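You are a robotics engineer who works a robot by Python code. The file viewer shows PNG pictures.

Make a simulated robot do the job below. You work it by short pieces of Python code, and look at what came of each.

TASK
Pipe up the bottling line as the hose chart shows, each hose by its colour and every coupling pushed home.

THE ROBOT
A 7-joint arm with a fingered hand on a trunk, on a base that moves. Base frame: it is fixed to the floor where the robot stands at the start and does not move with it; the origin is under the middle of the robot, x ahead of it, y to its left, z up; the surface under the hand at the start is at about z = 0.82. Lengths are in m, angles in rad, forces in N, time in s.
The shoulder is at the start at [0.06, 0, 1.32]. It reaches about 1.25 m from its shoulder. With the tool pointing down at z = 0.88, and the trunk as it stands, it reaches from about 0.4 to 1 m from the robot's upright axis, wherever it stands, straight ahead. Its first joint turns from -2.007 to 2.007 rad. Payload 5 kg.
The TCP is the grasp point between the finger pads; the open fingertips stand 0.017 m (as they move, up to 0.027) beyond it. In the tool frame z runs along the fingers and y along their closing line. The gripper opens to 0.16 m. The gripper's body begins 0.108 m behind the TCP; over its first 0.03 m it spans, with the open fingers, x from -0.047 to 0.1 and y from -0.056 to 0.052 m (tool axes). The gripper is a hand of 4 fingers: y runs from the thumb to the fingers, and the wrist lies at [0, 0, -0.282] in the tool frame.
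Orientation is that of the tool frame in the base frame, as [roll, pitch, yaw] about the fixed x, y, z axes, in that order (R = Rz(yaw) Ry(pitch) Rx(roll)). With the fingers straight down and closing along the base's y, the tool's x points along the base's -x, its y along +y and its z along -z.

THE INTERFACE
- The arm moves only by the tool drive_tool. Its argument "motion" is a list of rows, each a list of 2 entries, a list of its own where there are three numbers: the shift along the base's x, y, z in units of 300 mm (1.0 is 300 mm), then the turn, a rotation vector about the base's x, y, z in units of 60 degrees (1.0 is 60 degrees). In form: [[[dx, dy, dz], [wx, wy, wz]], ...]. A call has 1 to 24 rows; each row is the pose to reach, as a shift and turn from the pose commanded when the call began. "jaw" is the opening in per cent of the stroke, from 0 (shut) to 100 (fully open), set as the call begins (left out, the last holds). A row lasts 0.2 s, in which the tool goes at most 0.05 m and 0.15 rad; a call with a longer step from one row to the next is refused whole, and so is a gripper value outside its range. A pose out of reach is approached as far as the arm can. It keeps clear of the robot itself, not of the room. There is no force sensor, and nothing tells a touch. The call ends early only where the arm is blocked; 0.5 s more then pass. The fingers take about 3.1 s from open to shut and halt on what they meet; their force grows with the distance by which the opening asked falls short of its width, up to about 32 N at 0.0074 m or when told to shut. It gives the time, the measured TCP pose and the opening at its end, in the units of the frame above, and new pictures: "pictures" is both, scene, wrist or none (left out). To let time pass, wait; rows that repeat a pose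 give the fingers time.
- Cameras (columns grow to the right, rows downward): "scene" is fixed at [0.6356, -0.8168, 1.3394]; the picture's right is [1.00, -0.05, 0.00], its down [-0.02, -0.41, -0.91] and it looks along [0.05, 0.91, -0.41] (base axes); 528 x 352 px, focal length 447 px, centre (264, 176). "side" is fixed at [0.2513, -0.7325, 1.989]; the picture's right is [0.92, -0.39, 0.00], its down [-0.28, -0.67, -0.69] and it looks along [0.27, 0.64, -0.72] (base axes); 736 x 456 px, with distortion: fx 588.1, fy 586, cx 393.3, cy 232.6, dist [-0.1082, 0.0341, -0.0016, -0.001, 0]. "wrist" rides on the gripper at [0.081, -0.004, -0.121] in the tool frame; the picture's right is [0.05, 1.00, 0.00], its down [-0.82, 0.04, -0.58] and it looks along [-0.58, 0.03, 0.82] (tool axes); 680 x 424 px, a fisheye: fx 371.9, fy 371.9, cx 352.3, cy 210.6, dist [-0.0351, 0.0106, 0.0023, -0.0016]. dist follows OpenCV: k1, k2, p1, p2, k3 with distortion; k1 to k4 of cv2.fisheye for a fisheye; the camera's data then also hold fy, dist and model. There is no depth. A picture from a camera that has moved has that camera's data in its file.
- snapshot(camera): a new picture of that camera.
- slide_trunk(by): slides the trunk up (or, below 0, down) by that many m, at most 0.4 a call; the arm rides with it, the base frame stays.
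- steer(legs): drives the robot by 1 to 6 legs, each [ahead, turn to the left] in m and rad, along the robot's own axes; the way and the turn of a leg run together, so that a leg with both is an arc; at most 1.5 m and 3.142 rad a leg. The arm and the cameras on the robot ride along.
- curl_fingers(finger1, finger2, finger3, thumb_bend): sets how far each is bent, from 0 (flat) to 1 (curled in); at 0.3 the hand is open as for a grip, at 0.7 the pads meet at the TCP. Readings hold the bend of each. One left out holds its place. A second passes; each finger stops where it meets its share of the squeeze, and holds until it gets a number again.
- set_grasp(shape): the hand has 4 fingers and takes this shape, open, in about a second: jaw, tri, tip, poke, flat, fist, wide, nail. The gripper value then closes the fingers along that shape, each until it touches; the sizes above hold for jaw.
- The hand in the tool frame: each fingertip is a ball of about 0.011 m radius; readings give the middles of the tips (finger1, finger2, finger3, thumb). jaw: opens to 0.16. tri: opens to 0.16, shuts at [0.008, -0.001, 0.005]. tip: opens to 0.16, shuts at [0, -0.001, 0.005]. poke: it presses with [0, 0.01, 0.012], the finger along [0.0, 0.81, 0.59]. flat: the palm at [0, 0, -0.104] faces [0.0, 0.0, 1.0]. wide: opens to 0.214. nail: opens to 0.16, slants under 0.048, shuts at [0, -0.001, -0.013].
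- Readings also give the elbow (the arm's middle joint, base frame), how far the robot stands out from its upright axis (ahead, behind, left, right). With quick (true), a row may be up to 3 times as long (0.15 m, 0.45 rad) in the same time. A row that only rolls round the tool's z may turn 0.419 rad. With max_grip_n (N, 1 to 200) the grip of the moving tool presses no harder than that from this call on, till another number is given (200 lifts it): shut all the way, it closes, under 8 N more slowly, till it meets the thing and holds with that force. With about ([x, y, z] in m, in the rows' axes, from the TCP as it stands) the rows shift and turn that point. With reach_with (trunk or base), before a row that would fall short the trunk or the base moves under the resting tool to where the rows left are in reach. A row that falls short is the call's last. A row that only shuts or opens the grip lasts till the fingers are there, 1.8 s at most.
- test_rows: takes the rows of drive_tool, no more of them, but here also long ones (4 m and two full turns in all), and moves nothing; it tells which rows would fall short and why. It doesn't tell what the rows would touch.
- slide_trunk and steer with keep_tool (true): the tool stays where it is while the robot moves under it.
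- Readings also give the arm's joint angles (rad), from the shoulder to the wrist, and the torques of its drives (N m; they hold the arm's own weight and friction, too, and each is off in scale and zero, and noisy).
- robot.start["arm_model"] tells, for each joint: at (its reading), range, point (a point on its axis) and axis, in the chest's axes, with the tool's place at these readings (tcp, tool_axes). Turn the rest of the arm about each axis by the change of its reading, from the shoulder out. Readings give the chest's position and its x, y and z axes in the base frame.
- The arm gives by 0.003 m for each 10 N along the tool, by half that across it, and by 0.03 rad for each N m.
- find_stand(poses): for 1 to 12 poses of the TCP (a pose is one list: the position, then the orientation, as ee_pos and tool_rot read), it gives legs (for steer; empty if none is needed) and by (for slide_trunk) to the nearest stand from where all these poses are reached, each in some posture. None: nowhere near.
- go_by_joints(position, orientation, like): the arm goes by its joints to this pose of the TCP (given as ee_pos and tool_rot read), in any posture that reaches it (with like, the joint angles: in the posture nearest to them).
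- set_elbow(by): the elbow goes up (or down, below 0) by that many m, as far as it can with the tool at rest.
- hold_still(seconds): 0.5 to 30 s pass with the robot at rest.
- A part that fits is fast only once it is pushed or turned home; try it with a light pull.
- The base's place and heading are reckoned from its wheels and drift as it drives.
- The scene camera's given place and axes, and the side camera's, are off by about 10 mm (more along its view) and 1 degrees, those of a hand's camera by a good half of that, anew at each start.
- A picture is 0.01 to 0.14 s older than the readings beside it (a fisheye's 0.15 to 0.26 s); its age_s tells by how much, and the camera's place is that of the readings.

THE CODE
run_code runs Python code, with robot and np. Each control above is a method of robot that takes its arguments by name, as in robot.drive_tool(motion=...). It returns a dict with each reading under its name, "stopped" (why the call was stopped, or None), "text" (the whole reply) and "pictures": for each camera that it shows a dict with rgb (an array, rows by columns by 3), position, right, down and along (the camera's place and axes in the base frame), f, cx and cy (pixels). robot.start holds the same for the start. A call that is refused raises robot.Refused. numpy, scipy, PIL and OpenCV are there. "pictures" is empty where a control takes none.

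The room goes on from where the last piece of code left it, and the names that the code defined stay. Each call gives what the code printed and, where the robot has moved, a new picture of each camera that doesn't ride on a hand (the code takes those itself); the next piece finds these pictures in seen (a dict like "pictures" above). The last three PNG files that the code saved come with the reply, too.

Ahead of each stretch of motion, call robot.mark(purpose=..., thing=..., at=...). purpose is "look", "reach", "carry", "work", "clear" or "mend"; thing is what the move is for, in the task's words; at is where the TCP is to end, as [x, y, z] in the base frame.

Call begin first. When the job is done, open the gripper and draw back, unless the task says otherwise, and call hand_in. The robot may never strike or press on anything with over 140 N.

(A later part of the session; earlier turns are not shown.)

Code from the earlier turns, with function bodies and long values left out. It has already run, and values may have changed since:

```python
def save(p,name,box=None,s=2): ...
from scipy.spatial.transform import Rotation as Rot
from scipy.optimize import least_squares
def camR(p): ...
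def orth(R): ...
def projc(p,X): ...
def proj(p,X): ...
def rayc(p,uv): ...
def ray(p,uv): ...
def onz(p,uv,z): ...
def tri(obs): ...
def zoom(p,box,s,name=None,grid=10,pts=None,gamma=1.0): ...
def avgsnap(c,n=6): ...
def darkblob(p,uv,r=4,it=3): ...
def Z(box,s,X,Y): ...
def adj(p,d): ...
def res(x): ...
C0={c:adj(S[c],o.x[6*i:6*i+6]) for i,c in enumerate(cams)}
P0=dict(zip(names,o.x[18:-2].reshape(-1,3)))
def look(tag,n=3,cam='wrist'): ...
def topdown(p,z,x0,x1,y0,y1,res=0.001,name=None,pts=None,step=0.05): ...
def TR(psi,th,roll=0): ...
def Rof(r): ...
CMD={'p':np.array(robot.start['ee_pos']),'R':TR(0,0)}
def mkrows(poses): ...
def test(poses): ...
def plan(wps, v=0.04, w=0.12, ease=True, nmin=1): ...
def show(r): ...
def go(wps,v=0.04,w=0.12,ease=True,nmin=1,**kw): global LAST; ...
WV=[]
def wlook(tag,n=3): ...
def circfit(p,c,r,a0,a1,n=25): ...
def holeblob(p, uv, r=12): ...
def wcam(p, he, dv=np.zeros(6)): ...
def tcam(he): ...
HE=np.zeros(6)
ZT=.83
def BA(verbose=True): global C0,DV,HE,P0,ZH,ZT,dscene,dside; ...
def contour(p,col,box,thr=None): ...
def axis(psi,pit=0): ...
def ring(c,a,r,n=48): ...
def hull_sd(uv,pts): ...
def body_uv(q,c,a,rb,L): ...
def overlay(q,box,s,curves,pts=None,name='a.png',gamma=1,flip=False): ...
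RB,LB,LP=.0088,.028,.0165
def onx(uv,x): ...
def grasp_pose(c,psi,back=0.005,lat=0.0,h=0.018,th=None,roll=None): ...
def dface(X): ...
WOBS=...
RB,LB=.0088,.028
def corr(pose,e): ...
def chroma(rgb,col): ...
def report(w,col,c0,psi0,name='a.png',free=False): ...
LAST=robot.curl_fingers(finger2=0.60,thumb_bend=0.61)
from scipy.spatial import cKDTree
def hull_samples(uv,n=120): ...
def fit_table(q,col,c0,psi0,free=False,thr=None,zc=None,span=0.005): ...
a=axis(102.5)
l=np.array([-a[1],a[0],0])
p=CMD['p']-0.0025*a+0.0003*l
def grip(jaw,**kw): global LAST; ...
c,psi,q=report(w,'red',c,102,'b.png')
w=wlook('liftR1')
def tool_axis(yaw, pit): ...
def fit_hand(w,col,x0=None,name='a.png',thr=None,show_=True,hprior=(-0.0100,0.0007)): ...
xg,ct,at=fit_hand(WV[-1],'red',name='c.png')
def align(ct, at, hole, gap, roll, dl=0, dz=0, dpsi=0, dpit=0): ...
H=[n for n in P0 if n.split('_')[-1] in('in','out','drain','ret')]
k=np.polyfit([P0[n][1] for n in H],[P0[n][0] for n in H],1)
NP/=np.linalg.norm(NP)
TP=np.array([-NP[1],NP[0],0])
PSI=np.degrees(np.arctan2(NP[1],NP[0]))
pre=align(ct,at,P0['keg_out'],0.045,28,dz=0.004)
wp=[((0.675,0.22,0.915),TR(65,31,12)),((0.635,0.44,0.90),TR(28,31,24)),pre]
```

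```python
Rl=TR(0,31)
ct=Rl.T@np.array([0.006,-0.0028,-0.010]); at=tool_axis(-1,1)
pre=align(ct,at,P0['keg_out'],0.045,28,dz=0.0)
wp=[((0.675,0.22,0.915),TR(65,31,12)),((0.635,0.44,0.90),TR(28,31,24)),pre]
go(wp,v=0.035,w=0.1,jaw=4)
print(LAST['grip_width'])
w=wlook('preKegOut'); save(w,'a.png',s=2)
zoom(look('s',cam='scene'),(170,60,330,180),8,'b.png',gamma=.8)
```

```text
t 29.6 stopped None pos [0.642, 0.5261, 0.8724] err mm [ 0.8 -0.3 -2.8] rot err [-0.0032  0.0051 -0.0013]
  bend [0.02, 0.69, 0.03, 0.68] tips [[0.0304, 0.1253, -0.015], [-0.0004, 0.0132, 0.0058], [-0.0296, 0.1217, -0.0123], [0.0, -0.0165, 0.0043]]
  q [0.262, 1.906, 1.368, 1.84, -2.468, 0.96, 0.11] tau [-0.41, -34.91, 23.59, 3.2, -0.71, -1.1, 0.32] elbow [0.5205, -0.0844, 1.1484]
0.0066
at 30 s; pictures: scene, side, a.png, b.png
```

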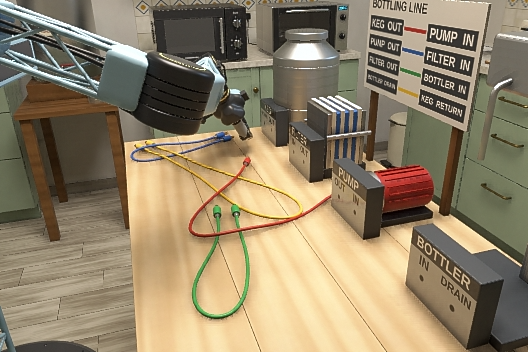

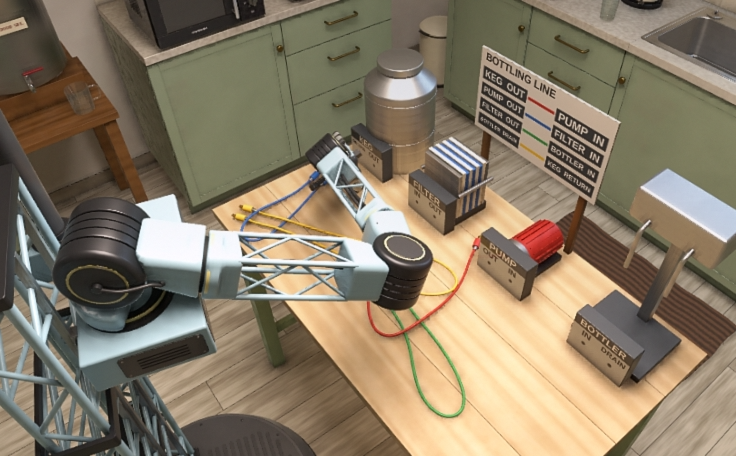

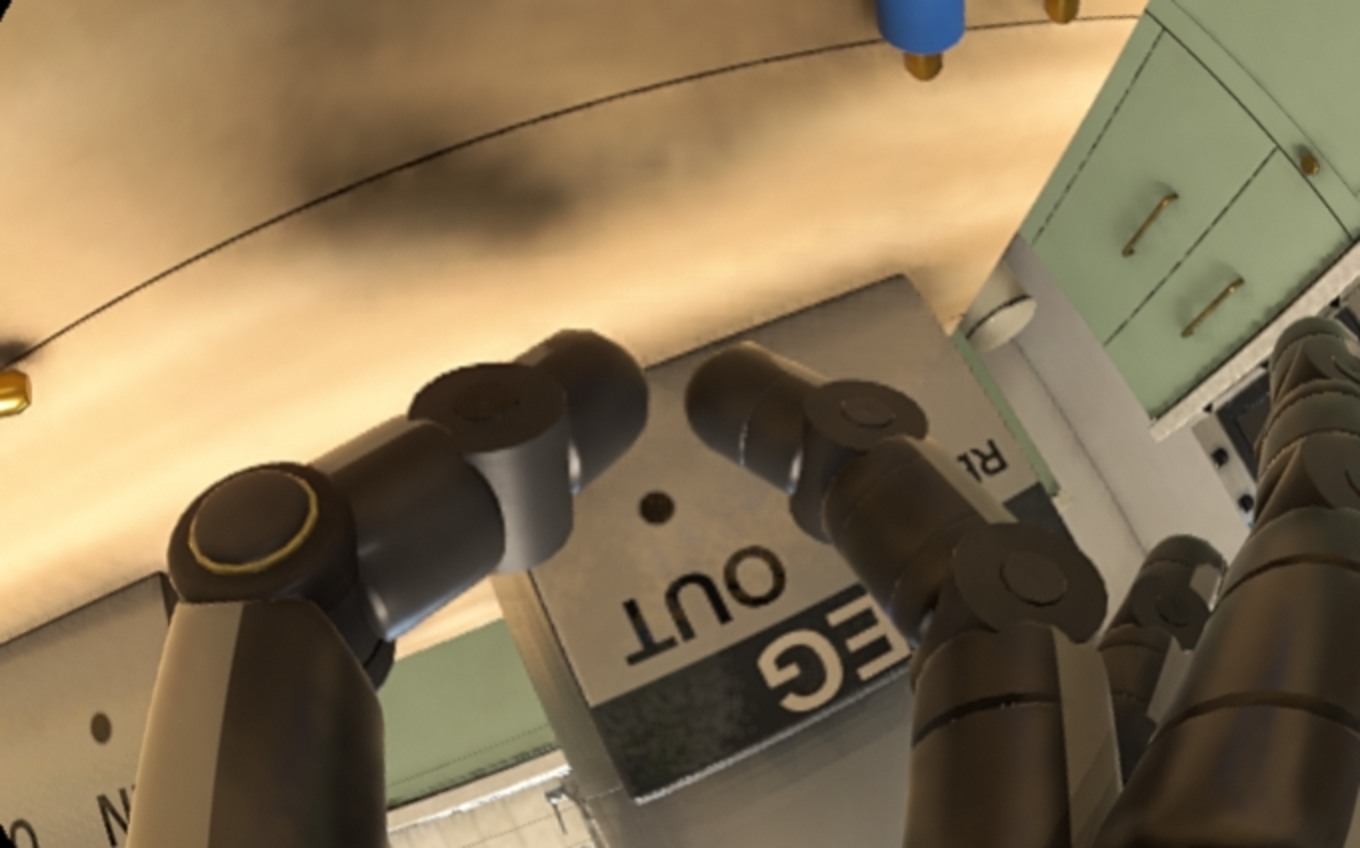

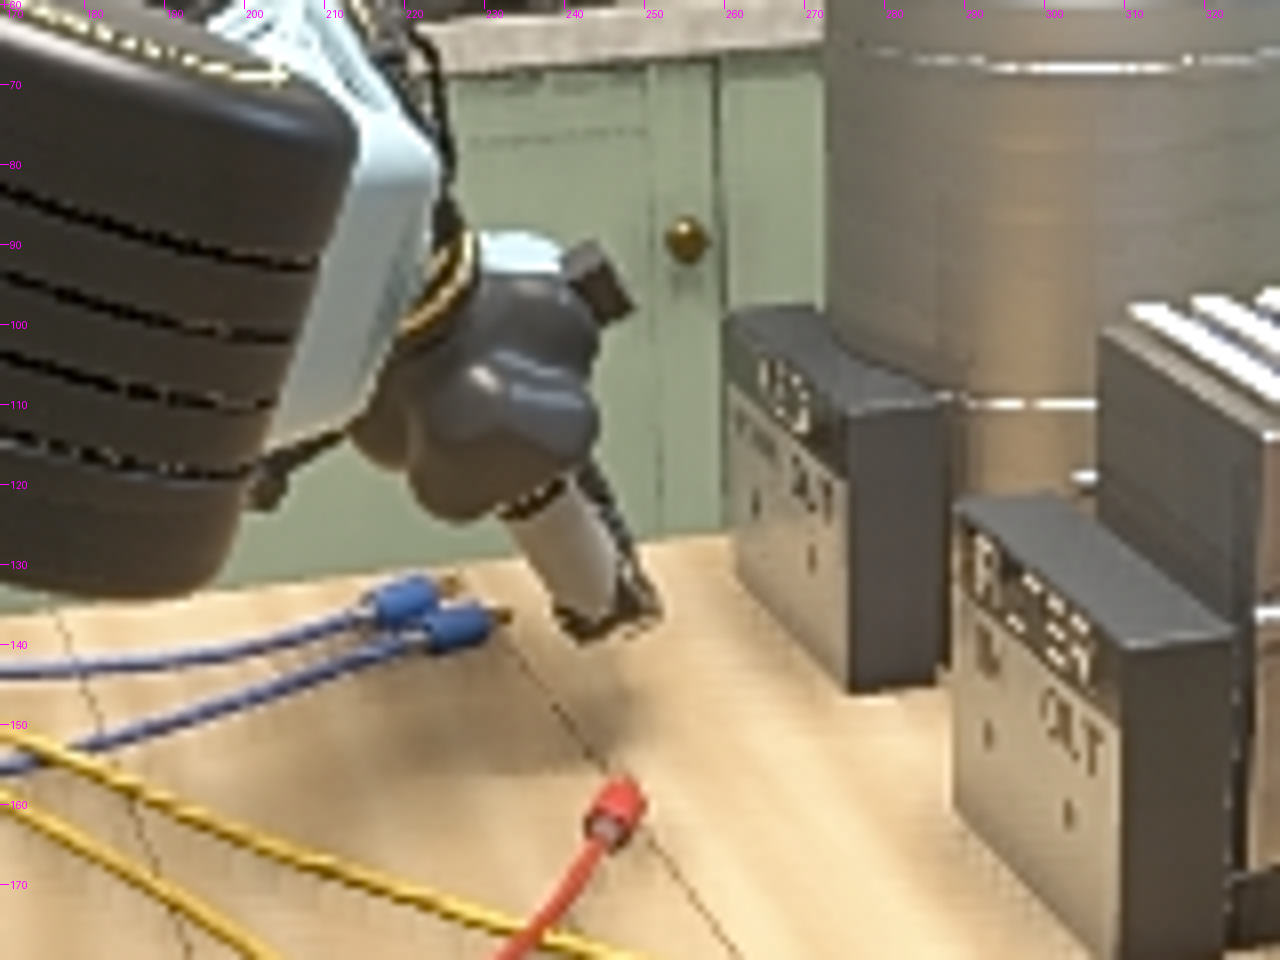

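```python
def fixed(cam):
    p=look('s',4,cam=cam); q=dict(C0[cam]); q['rgb']=p['rgb']; return q
sd2=fixed('side'); sc2=fixed('scene')
pp=[P0[n] for n in P0 if n[-3:] in('_bl','_br')]
topdown(sd2,0.826,0.2,1.05,-0.55,0.75,0.0009,'a.png',pts=pp)
topdown(sc2,0.826,0.35,0.95,-0.25,0.7,0.0007,'b.png',pts=pp)
zoom(sd2,(440,215,520,290),12,'c.png')
```

```text
at 30 s; pictures: a.png, b.png, c.png
```

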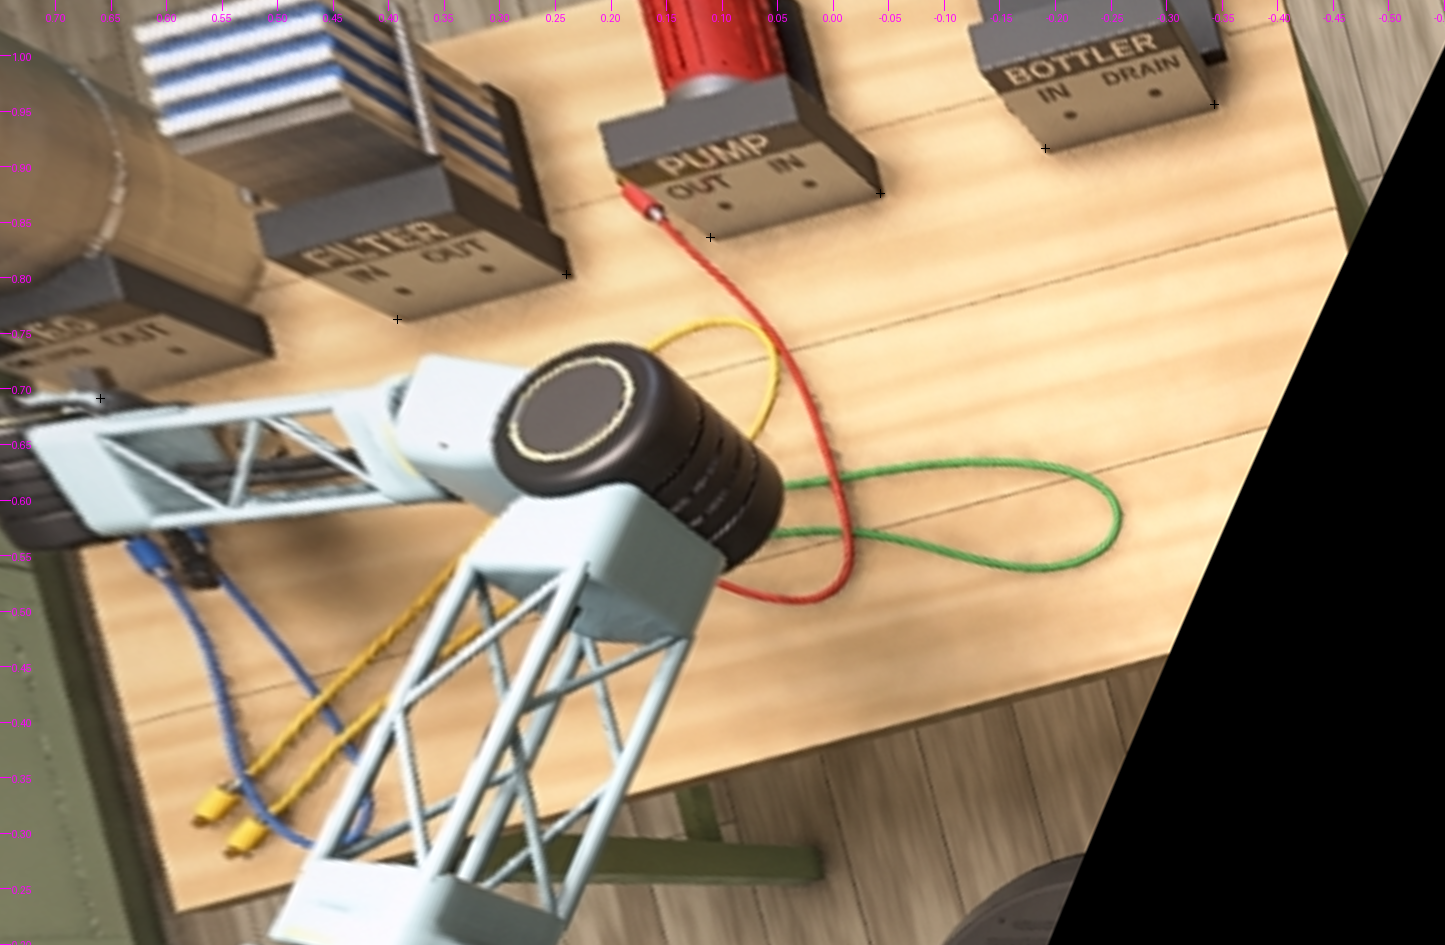

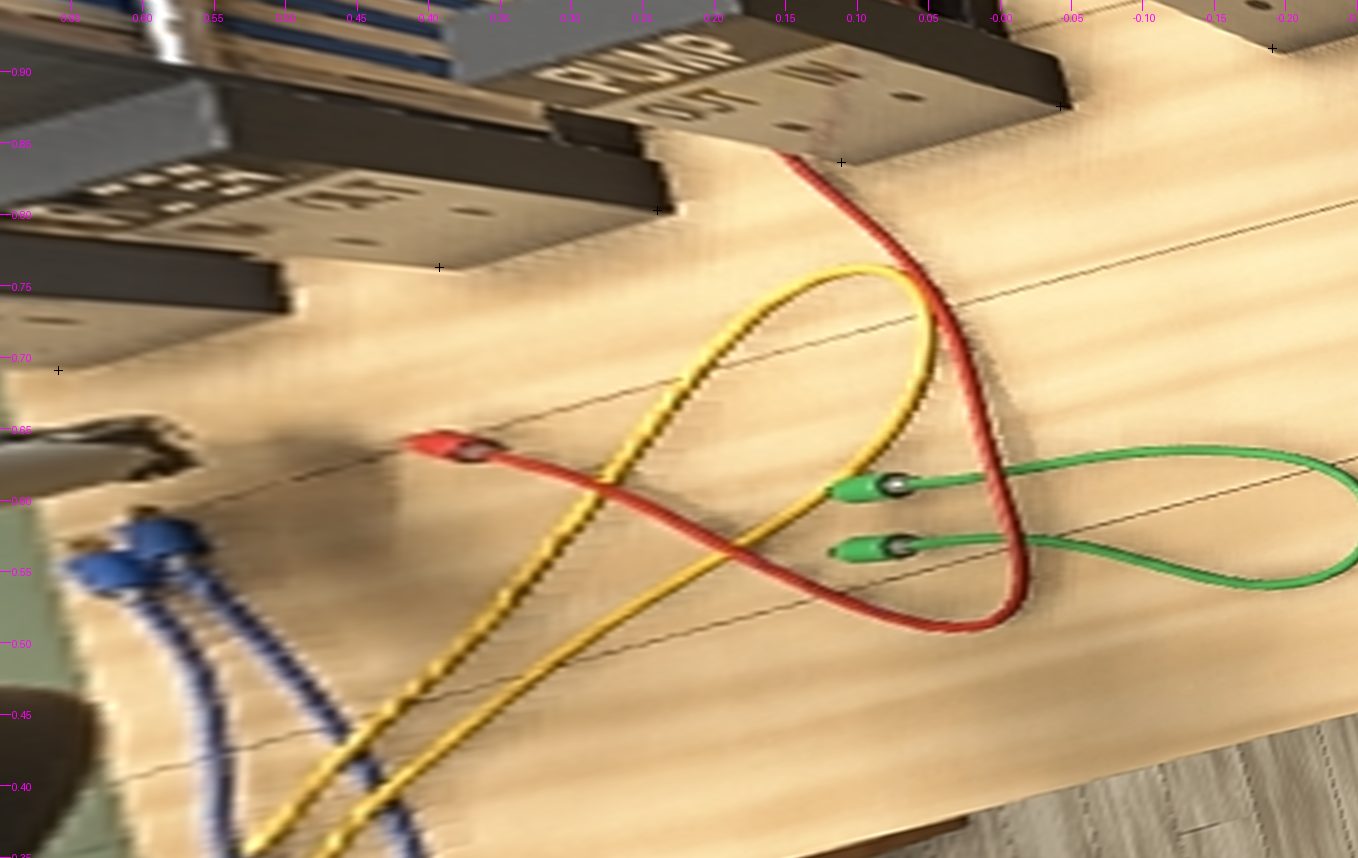

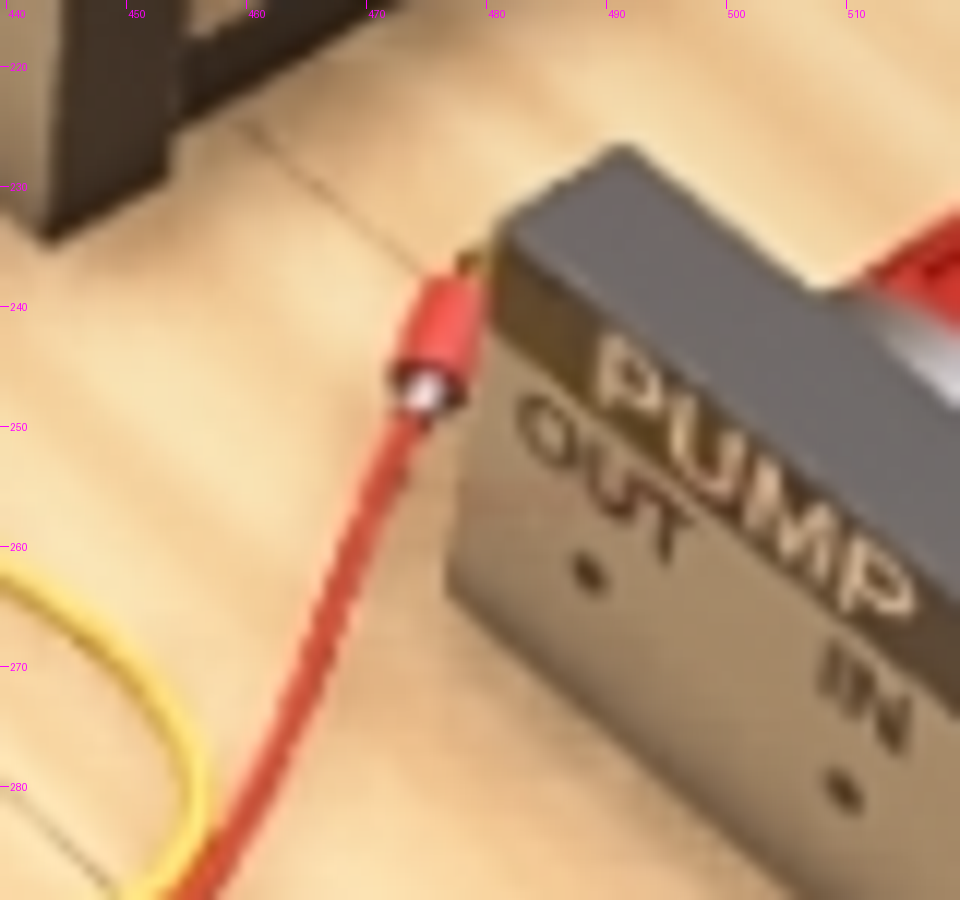

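```python
vi=len(WV)-1; q=wcam(WV[vi],HE)
print(proj(q,np.array([P0['keg_out'],P0['fil_in'],P0['keg_bl'],P0['keg_tr'],P0['fil_bl']])))
WOBS+=[(vi,'keg_out',holeblob(WV[vi],(328,253.5),14),.3),(vi,'fil_in',holeblob(WV[vi],(50,363.5),12),.4),(vi,'keg_bl',np.array([451.,136.7]),1.2),(vi,'fil_bl',np.array([81.5,286]),1.5)]
print(WOBS[-4:])
BA()
H=[n for n in P0 if n.split('_')[-1] in('in','out','drain','ret')]
def upd():
    global NP,TP,PSI
    k=np.polyfit([P0[n][1] for n in H],[P0[n][0] for n in H],1); NP=np.array([1,-k[0],0]); NP/=np.linalg.norm(NP); TP=np.array([-NP[1],NP[0],0]); PSI=np.degrees(np.arctan2(NP[1],NP[0]))
    print(PSI,{n:(np.round(P0[n][:2],4).tolist(),round((P0[n]-P0['pump_in'])@NP,4),round((P0[n]-P0['pump_in'])@TP,4)) for n in H})
upd()
sc2['position'],sc2['right'],sc2['down'],sc2['along']=[C0['scene'][k] for k in('position','right','down','along')]
print(onz(sc2,Z((170,60),8,616,806),ZT+.009),onz(sc2,Z((170,60),8,608,830),ZT+.012), onz(wcam(WV[vi],HE,DV[vi]),(9,195),ZT+.009))
```

```text
[[330.8156 254.8487]
 [ 48.6608 366.1676]
 [451.5071 135.1328]
 [311.8348 407.7063]
 [ 81.5973 285.6449]]
[(18, 'keg_out', array([327.7918, 253.5321]), 0.3), (18, 'fil_in', array([ 50.0352, 363.6128]), 0.4), (18, 'keg_bl', array([451. , 136.7]), 1.2), (18, 'fil_bl', array([ 81.5, 286. ]), 1.5)]
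cost 40.12324347450108 HE [-0.003   0.0081  0.0108 -0.0042 -0.0065 -0.0129] +- [0.0008 0.0009 0.001  0.0022 0.0029 0.003 ] ZT 0.8203664035598257 0.0010498208092103404 ZH 0.8645818216547291
0 start [-0.0001  0.0004 -0.0004 -0.      0.0014  0.0014] {'pump_in': (0.1, 0.0), 'pump_out': (0.1, 0.0), 'fil_out': (-0.1, 0.0), 'keg_out': (-0.3, -0.2), 'pump_bl': (-0.2, 0.2), 'pump_br': (0.4, -0.5), 'pump_tl': (-0.0, 0.5), 'pump_tr': (-0.1, -0.1), 'pump_tr2': (-0.2, 0.2), 'pump_tl2': (-0.1, -0.3), 'fil_br': (0.3, -0.4), 'R1': (0.2, -0.0), 'R2': (-0.0, 0.0), 'G2': (0.3, 0.1)}
1 preR2 [-0.0004  0.0001 -0.0005  0.0009  0.0032 -0.0019] {'pump_in': (0.1, -0.1), 'pump_out': (-0.1, -0.1), 'pump_bl': (-1.2, 1.2), 'pump_tr': (0.3, -1.2), 'pump_tr2': (0.7, -1.1), 'fil_out': (-0.1, 0.6), 'G2': (0.1, -0.1), 'G1': (0.1, -0.1), 'BB': (-0.5, -0.2), 'R2': (0.2, 0.8), 'R1': (-0.1, 0.4)}
2 preR2b [ 0.0005 -0.0003 -0.0001 -0.0009 -0.0003 -0.0007] {'pump_in': (-0.2, -0.1), 'pump_out': (0.1, -0.1), 'R2': (0.1, 0.5), 'R1': (-0.0, -0.1)}
3 aboveR2 [-0.0005 -0.0007  0.0012  0.0005  0.0028  0.0001] {'R2': (0.2, 0.3), 'R1': (0.4, 0.4), 'pump_in': (-0.1, -0.2), 'pump_br': (-0.9, -0.5)}
4 aboveR1 [ 0.0008  0.0004 -0.0001  0.     -0.0054  0.0013] {'R2': (-0.7, -1.1), 'R1': (-0.1, -0.1), 'pump_in': (0.3, 0.2), 'pump_br': (-0.4, 1.1), 'fil_out': (0.1, 0.0), 'fil_in': (0.2, 0.2)}
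18 preKegOut [-0.      0.      0.0006 -0.0002 -0.001   0.0001] {'keg_out': (0.0, 0.1), 'fil_in': (-0.0, 0.1), 'keg_bl': (-0.3, -1.1), 'fil_bl': (-0.1, -1.1)}
tips [[-0.2, 0.4], [-3.3, -0.8], [-1.3, 1.6], [1.1, 1.1], [-4.2, -2.0]]
14.625073088432691 {'pump_in': ([0.8631, -0.0033], 0.0, 0.0), 'pump_out': ([0.844, 0.0704], 0.0002, 0.0762), 'bot_in': ([0.9226, -0.2311], 0.0001, -0.2354), 'bot_drain': ([0.9419, -0.305], 0.0001, -0.3118), 'fil_out': ([0.79, 0.2781], 0.0003, 0.2907), 'fil_in': ([0.7708, 0.3513], 0.0002, 0.3664), 'keg_out': ([0.7193, 0.5484], 0.0002, 0.5701), 'keg_ret': ([0.7002, 0.6203], -0.0002, 0.6446)}
[0.6381 0.381  0.8294] [0.6351 0.3517 0.8324] [0.6424 0.4031 0.8294]
at 30 s; pictures: none, as the robot has not moved
```

```python
TH,ROLL=31,0.8
robot.mark(purpose='mend',thing='red hose coupling',at=[0.636,0.367,0.84])
c=np.array([0.637,0.374,0.829])
go([((0.632,0.44,0.895),TR(50,31,10)),grasp_pose(c,80,h=0.052)],v=0.035,jaw=20)
w=wlook('aboveR1x'); c,psi,q=report(w,'red',c,80); print(q['tcp']-CMD['p']); save(w,'b.png',s=2)
```

```text
t 32.3 stopped None pos [0.6374, 0.3651, 0.8717] err mm [ 1.7 -1.3 -0.7] rot err [ 0.0021 -0.0053 -0.0022]
  bend [0.02, 0.62, 0.02, 0.62] tips [[0.0304, 0.1253, -0.015], [0.0003, 0.0273, 0.0066], [-0.0294, 0.1232, -0.0136], [-0.0004, -0.0293, 0.0042]]
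  q [0.398, 1.431, 1.014, 1.899, -1.686, 0.459, -1.435] tau [-1.37, -37.53, 21.21, -1.66, 0.09, -1.0, 0.2] elbow [0.5356, -0.1578, 1.3633]
plug [0.6393 0.3703 0.8294] 78.5 0.0088 0.028 0.87 tool [ 0.0161 -0.0017  0.0393]
1 along -0.0041 lat 0.0285 h 0.0455
3 along -0.0033 lat -0.0281 h 0.0473
0 along -0.0435 lat 0.1255 h 0.0495
[ 0.0013 -0.0023 -0.001 ]
at 32 s; pictures: scene, side, a.png, b.png
```

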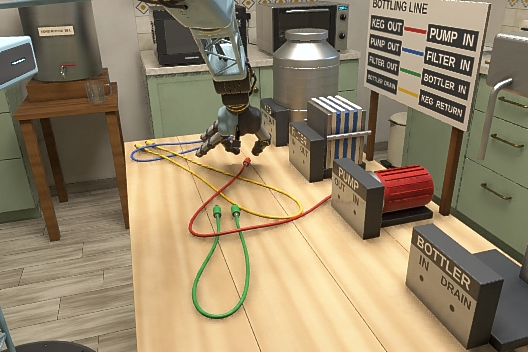

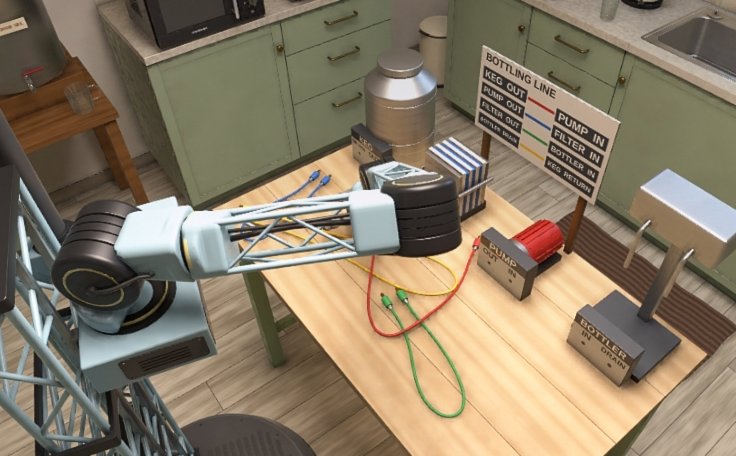

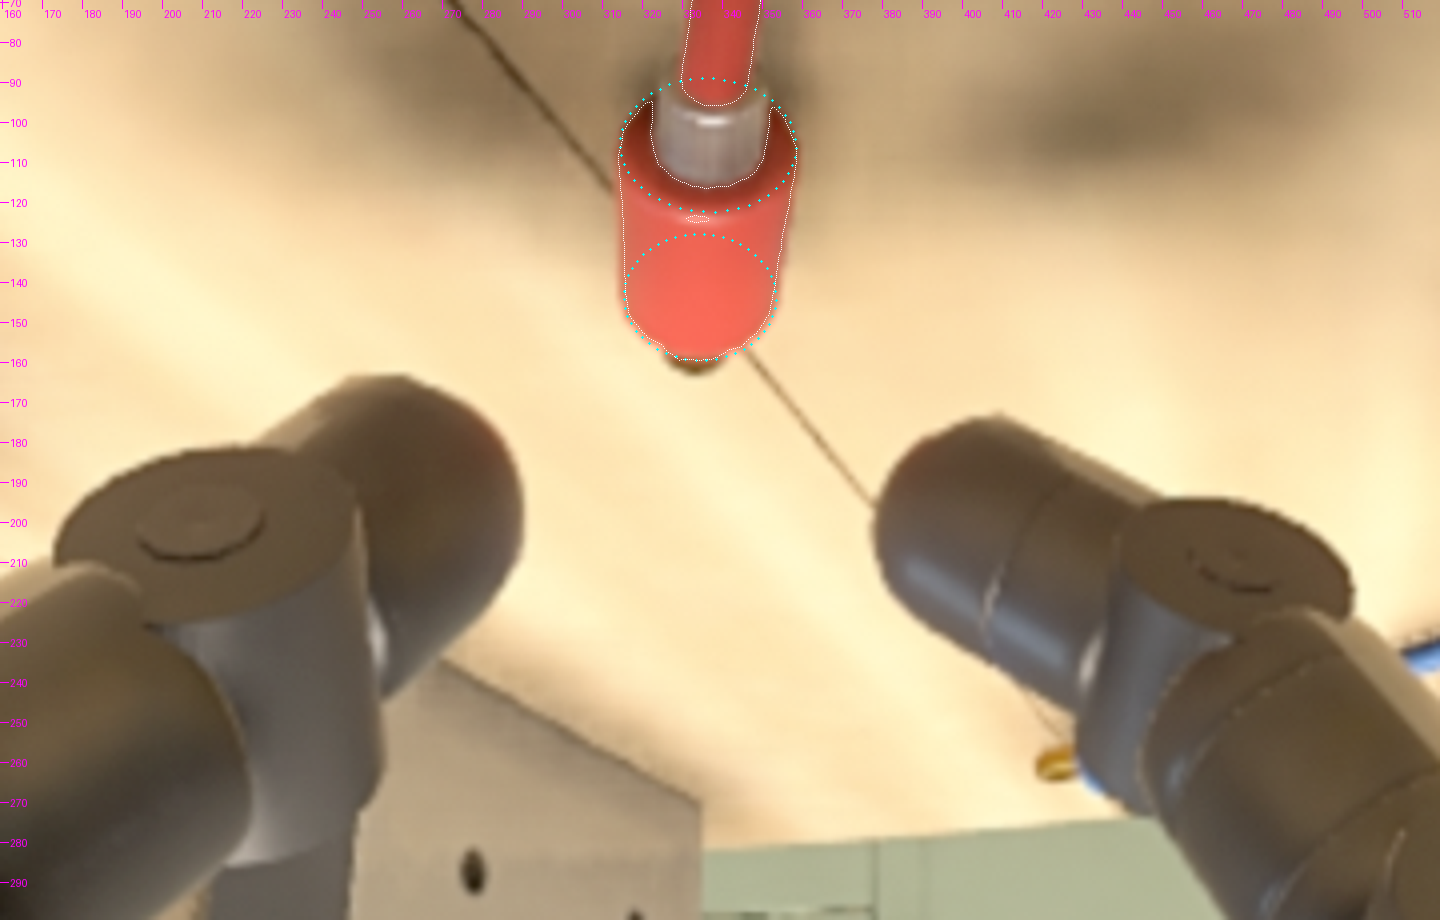

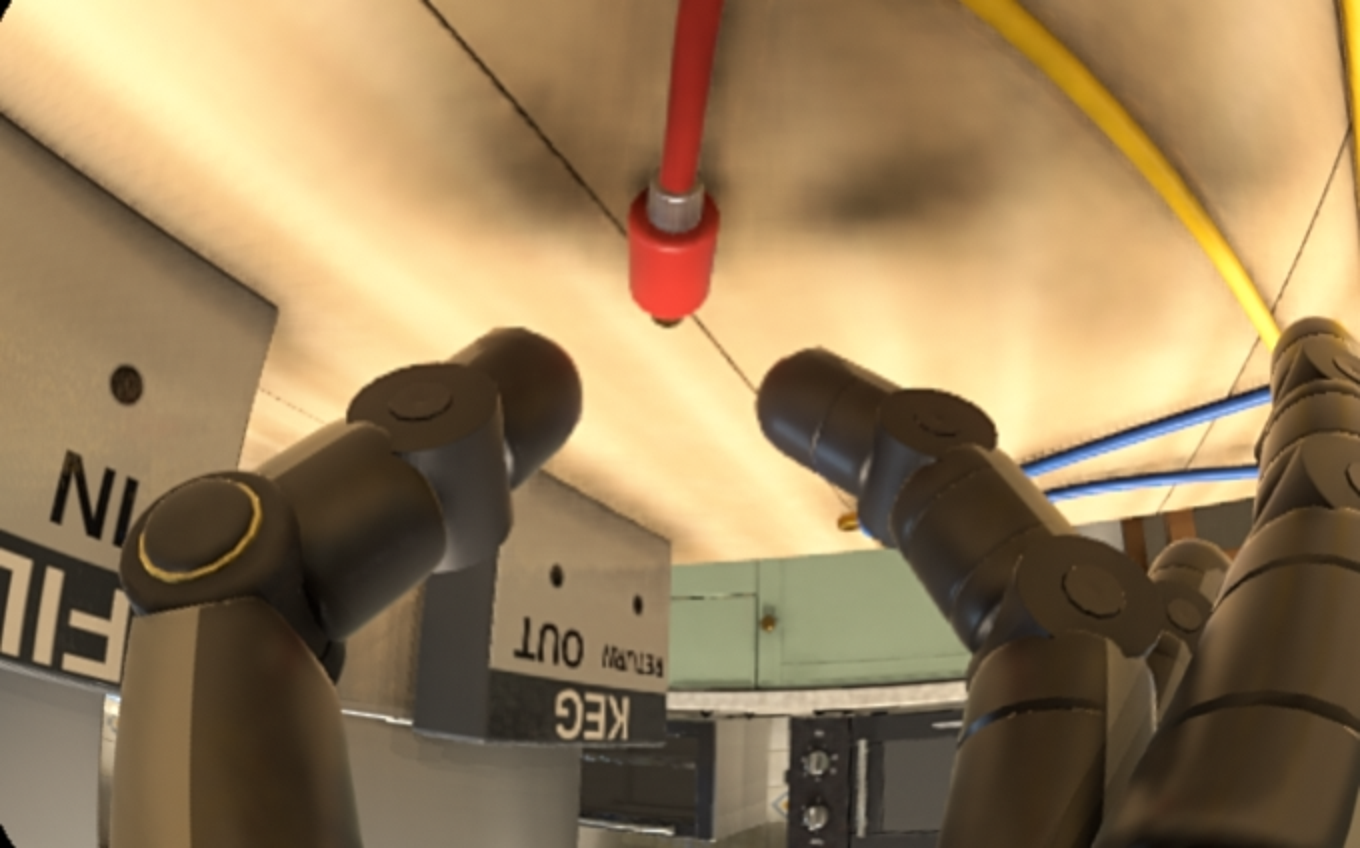

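```python
def descend_to(c,psi,q,back=0.0055,lat=0.0,z=0.8402,roll=None,via=()):
    e=q['tcp']-CMD['p']; e[2]=0; wps=[]
    for la,zz in list(via)+[(lat,z)]:
        p,R=grasp_pose(c,psi,back=back,lat=la+0.002,roll=roll); p=p-e; p[2]=zz; wps.append((p,R))
    return go(wps,v=0.012)
descend_to(c,psi,q,back=0.006)
grip(0)
w=wlook('gripR1d'); zoom(w,(250,120,410,270),7,'a.png',gamma=.8)
LAST=robot.curl_fingers(finger1=0.0,finger3=0.0); show(LAST); print(LAST['shape'],LAST['grip_width'])
w=wlook('gripR1e'); zoom(w,(250,120,410,270),7,'b.png',gamma=.8)
```

```text
t 33.5 stopped None pos [0.6355, 0.3649, 0.8405] err mm [1.1 0.4 0.3] rot err [-0.0003 -0.0014  0.0025]
  bend [0.02, 0.62, 0.02, 0.62] tips [[0.0304, 0.1253, -0.015], [0.0003, 0.0273, 0.0066], [-0.0294, 0.1232, -0.0136], [0.0003, -0.0284, 0.0035]]
  q [0.387, 1.492, 0.981, 1.869, -1.791, 0.449, -1.361] tau [-1.8, -36.69, 18.53, -0.65, 0.17, -0.68, 0.21] elbow [0.5359, -0.1545, 1.3402]
t 35.4 stopped None pos [0.6351, 0.3647, 0.8403] err mm [0.7 0.2 0.1] rot err [-0.0001 -0.0006  0.0021]
  bend [0.11, 0.7, 0.13, 0.65] tips [[0.0302, 0.1139, -0.0069], [-0.0003, 0.0117, 0.0049], [-0.0296, 0.1109, -0.004], [-0.0001, -0.0199, 0.0027]]
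  q [0.387, 1.492, 0.981, 1.869, -1.787, 0.447, -1.363] tau [-0.13, -36.23, 16.63, -1.57, -0.25, -0.54, 0.2] elbow [0.5359, -0.1545, 1.3402]
  width 0.0134
t 36.5 stopped None pos [0.6352, 0.3644, 0.8393] err mm [ 0.8 -0.1 -0.9] rot err [-0.0001 -0.0006  0.0021]
  bend [0.0, 0.69, 0.03, 0.65] tips [[0.0302, 0.1256, -0.0159], [0.0, 0.0125, 0.0042], [-0.0304, 0.1209, -0.0121], [-0.0001, -0.0199, 0.0027]]
  q [0.387, 1.492, 0.981, 1.869, -1.791, 0.447, -1.361] tau [0.77, -37.0, 18.82, -1.29, 0.0, -0.65, 0.38] elbow [0.5378, -0.1571, 1.341]
fingers 0.1358
at 37 s; pictures: scene, side, a.png, b.png
```

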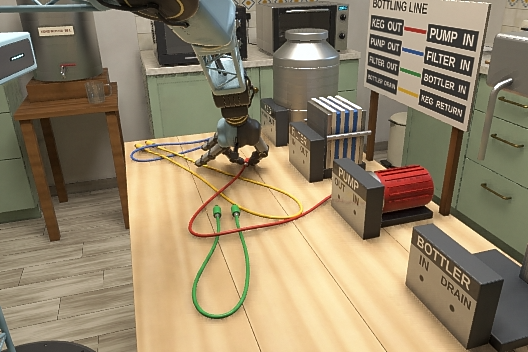

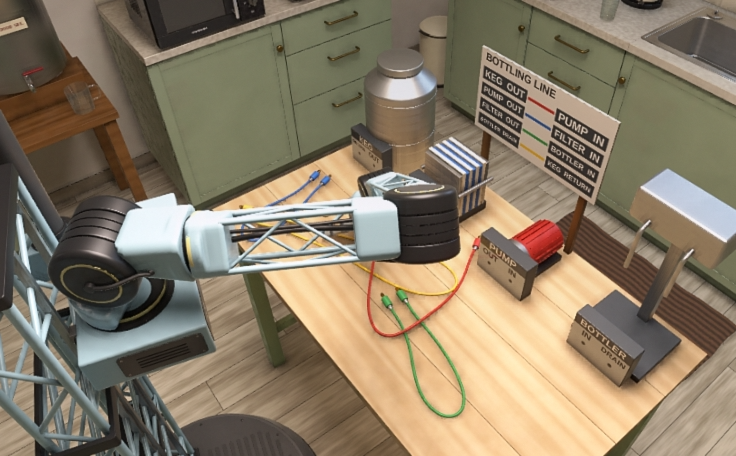

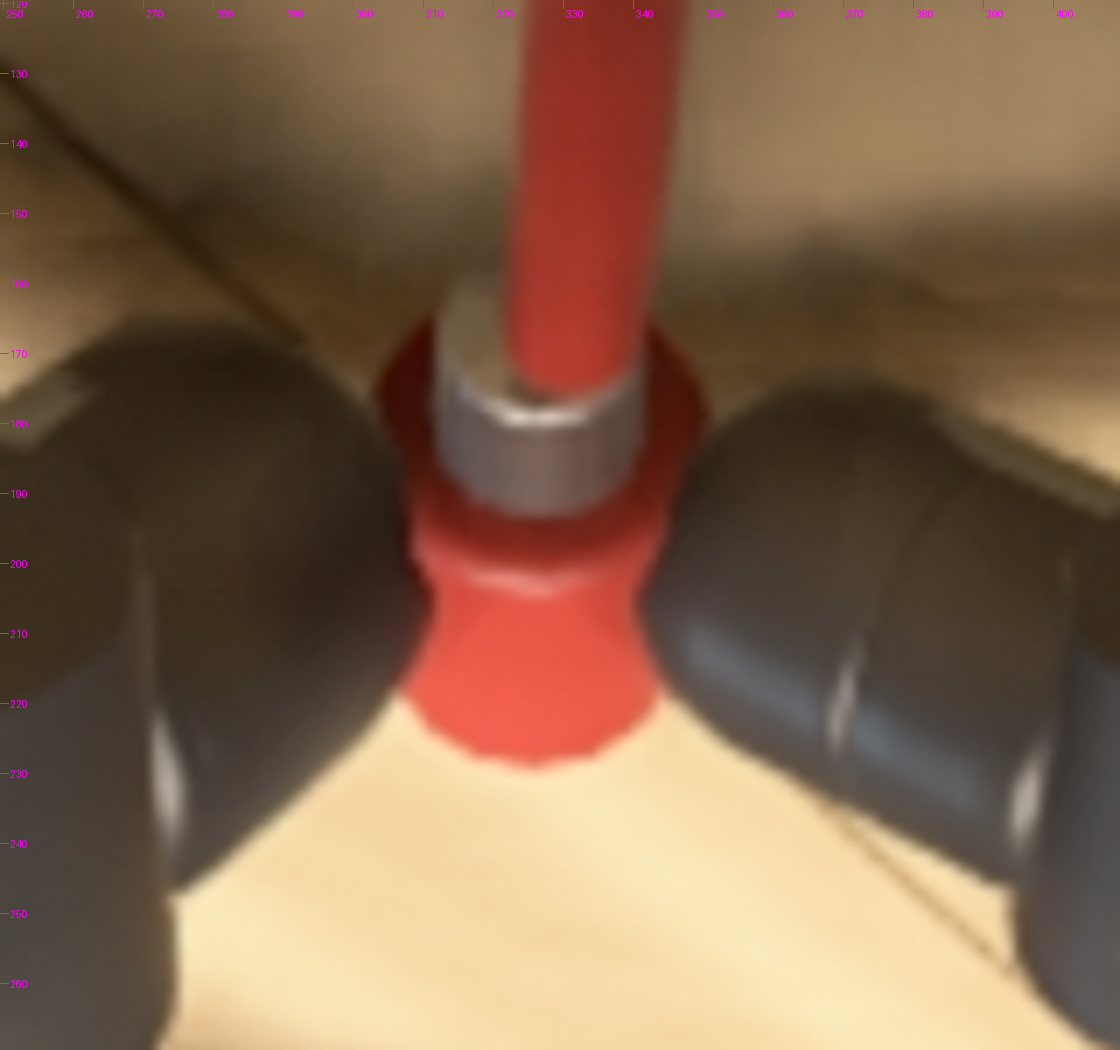

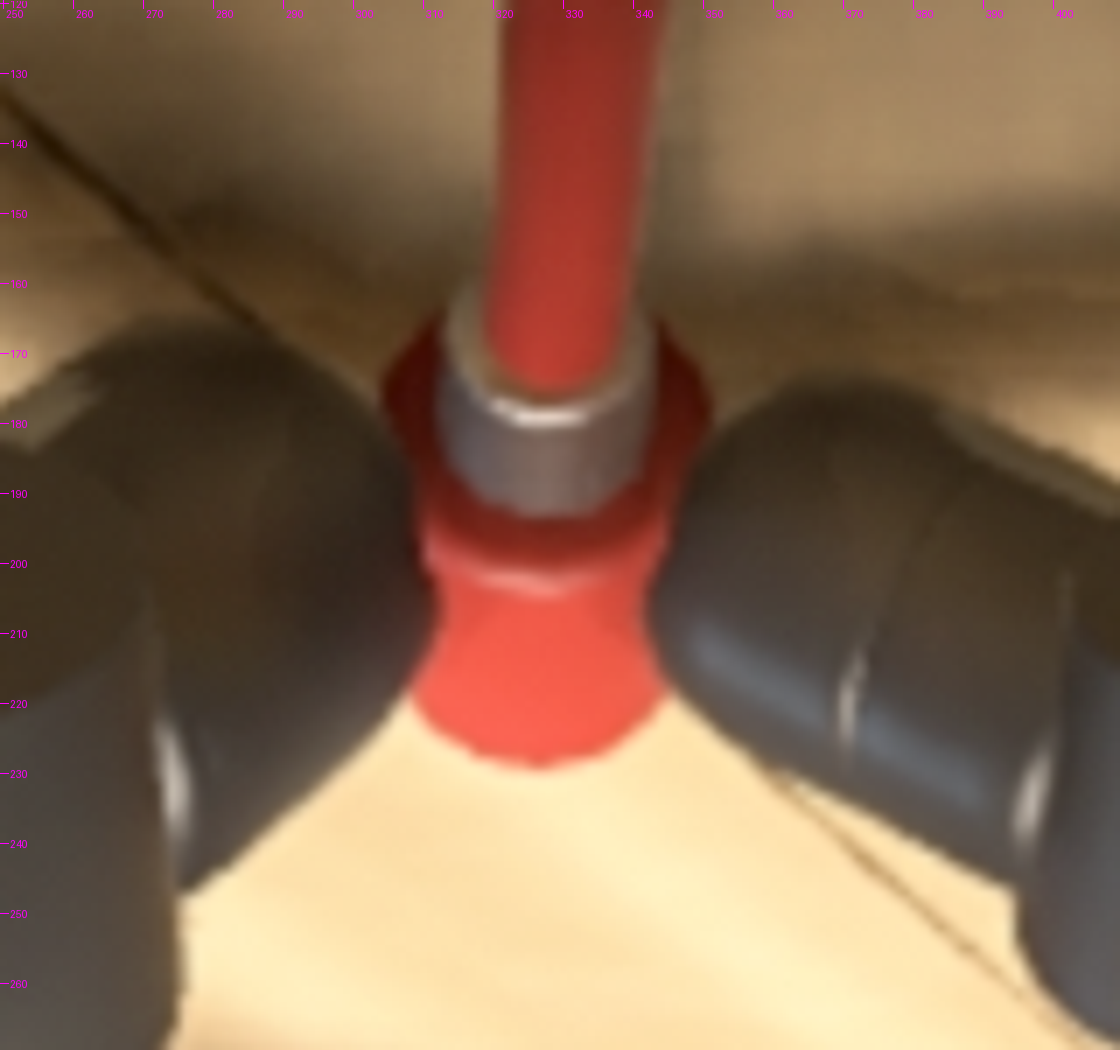

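```python
robot.mark(purpose='carry',thing='red hose coupling to KEG OUT',at=[0.70,0.54,0.873])
go([(CMD['p']+[0,0.002,0.025],TR(78.5,31,1)),((0.625,0.44,0.93),TR(55,31,10))],v=0.025,w=.08)
w=wlook('midR1'); zoom(w,(250,120,410,270),7,'a.png',gamma=.8)
```

```text
t 38.6 stopped None pos [0.6254, 0.4402, 0.9285] err mm [ 0.4  0.2 -1.5] rot err [0.0021 0.0024 0.0005]
  bend [0.0, 0.7, 0.03, 0.65] tips [[0.0302, 0.1256, -0.0159], [0.0001, 0.0121, 0.0053], [-0.0297, 0.1228, -0.0119], [-0.0001, -0.0199, 0.0027]]
  q [0.332, 1.484, 1.157, 1.932, -1.948, 0.637, -0.684] tau [-1.02, -37.75, 23.52, -1.48, -0.3, -1.14, 0.21] elbow [0.544, -0.125, 1.3563]
at 39 s; pictures: scene, side, a.png
```

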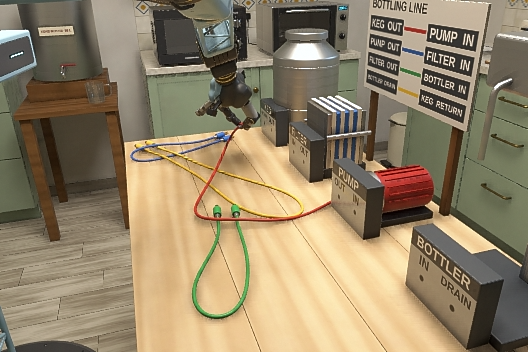

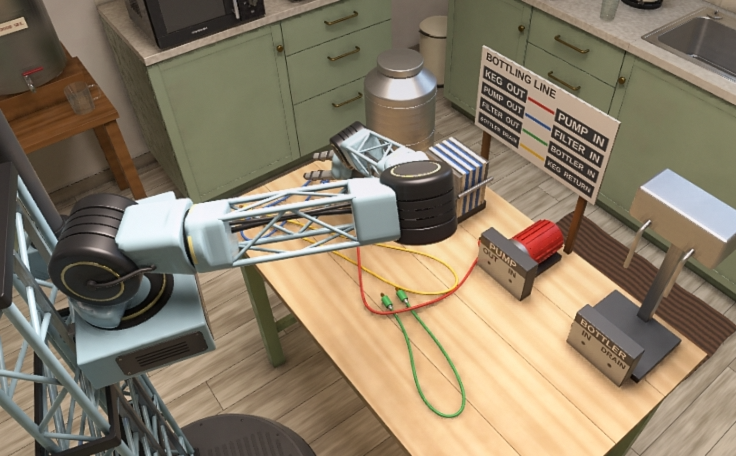

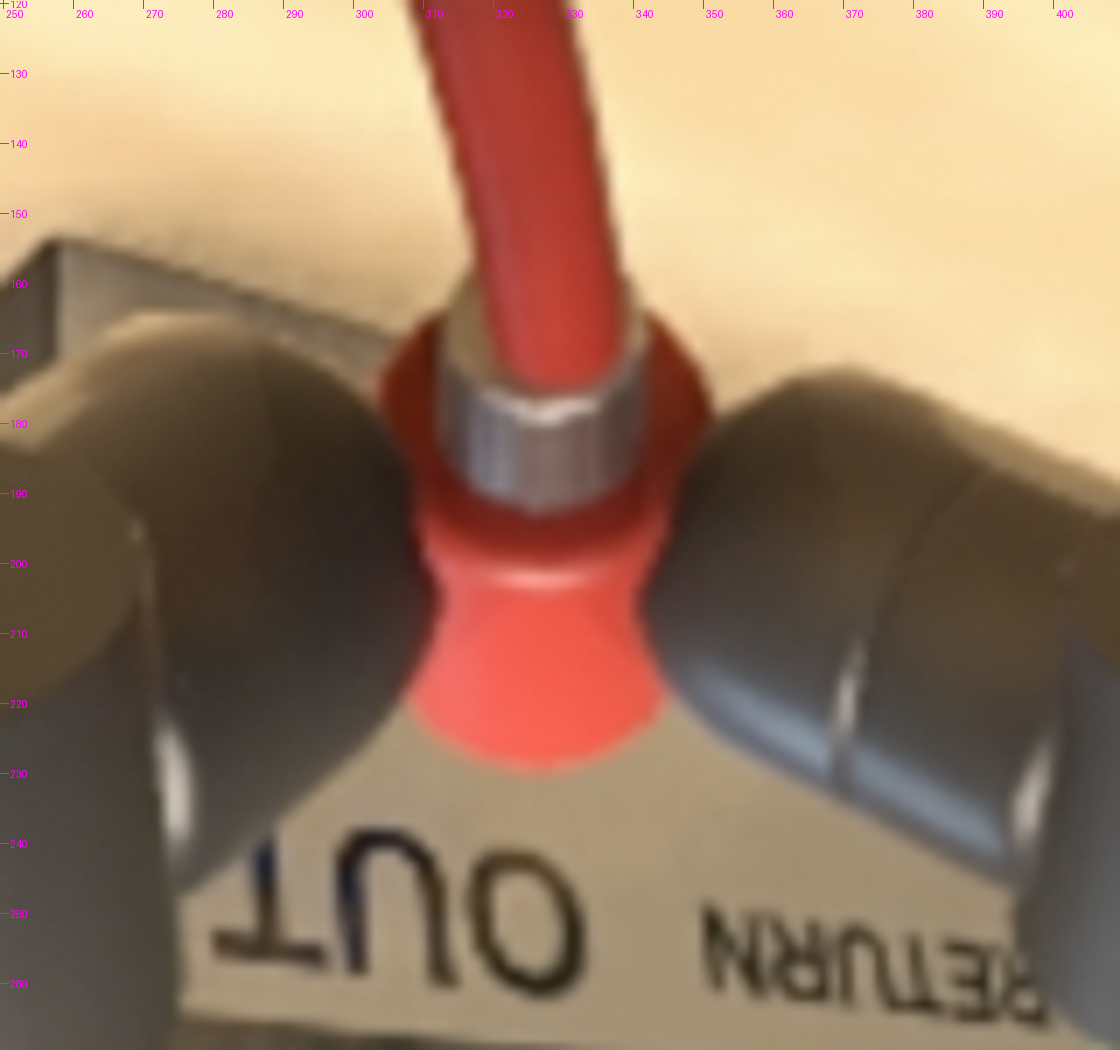

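```python
sd3=fixed('side'); sc3=fixed('scene')
topdown(sd3,0.826,0.3,1.0,-0.35,0.6,0.0007,'a.png',pts=pp)
zoom(sc3,(120,90,380,260),5.5,'b.png',gamma=.9)
save(w,'c.png',s=1.6)
```

```text
at 41 s; pictures: a.png, b.png, c.png
```

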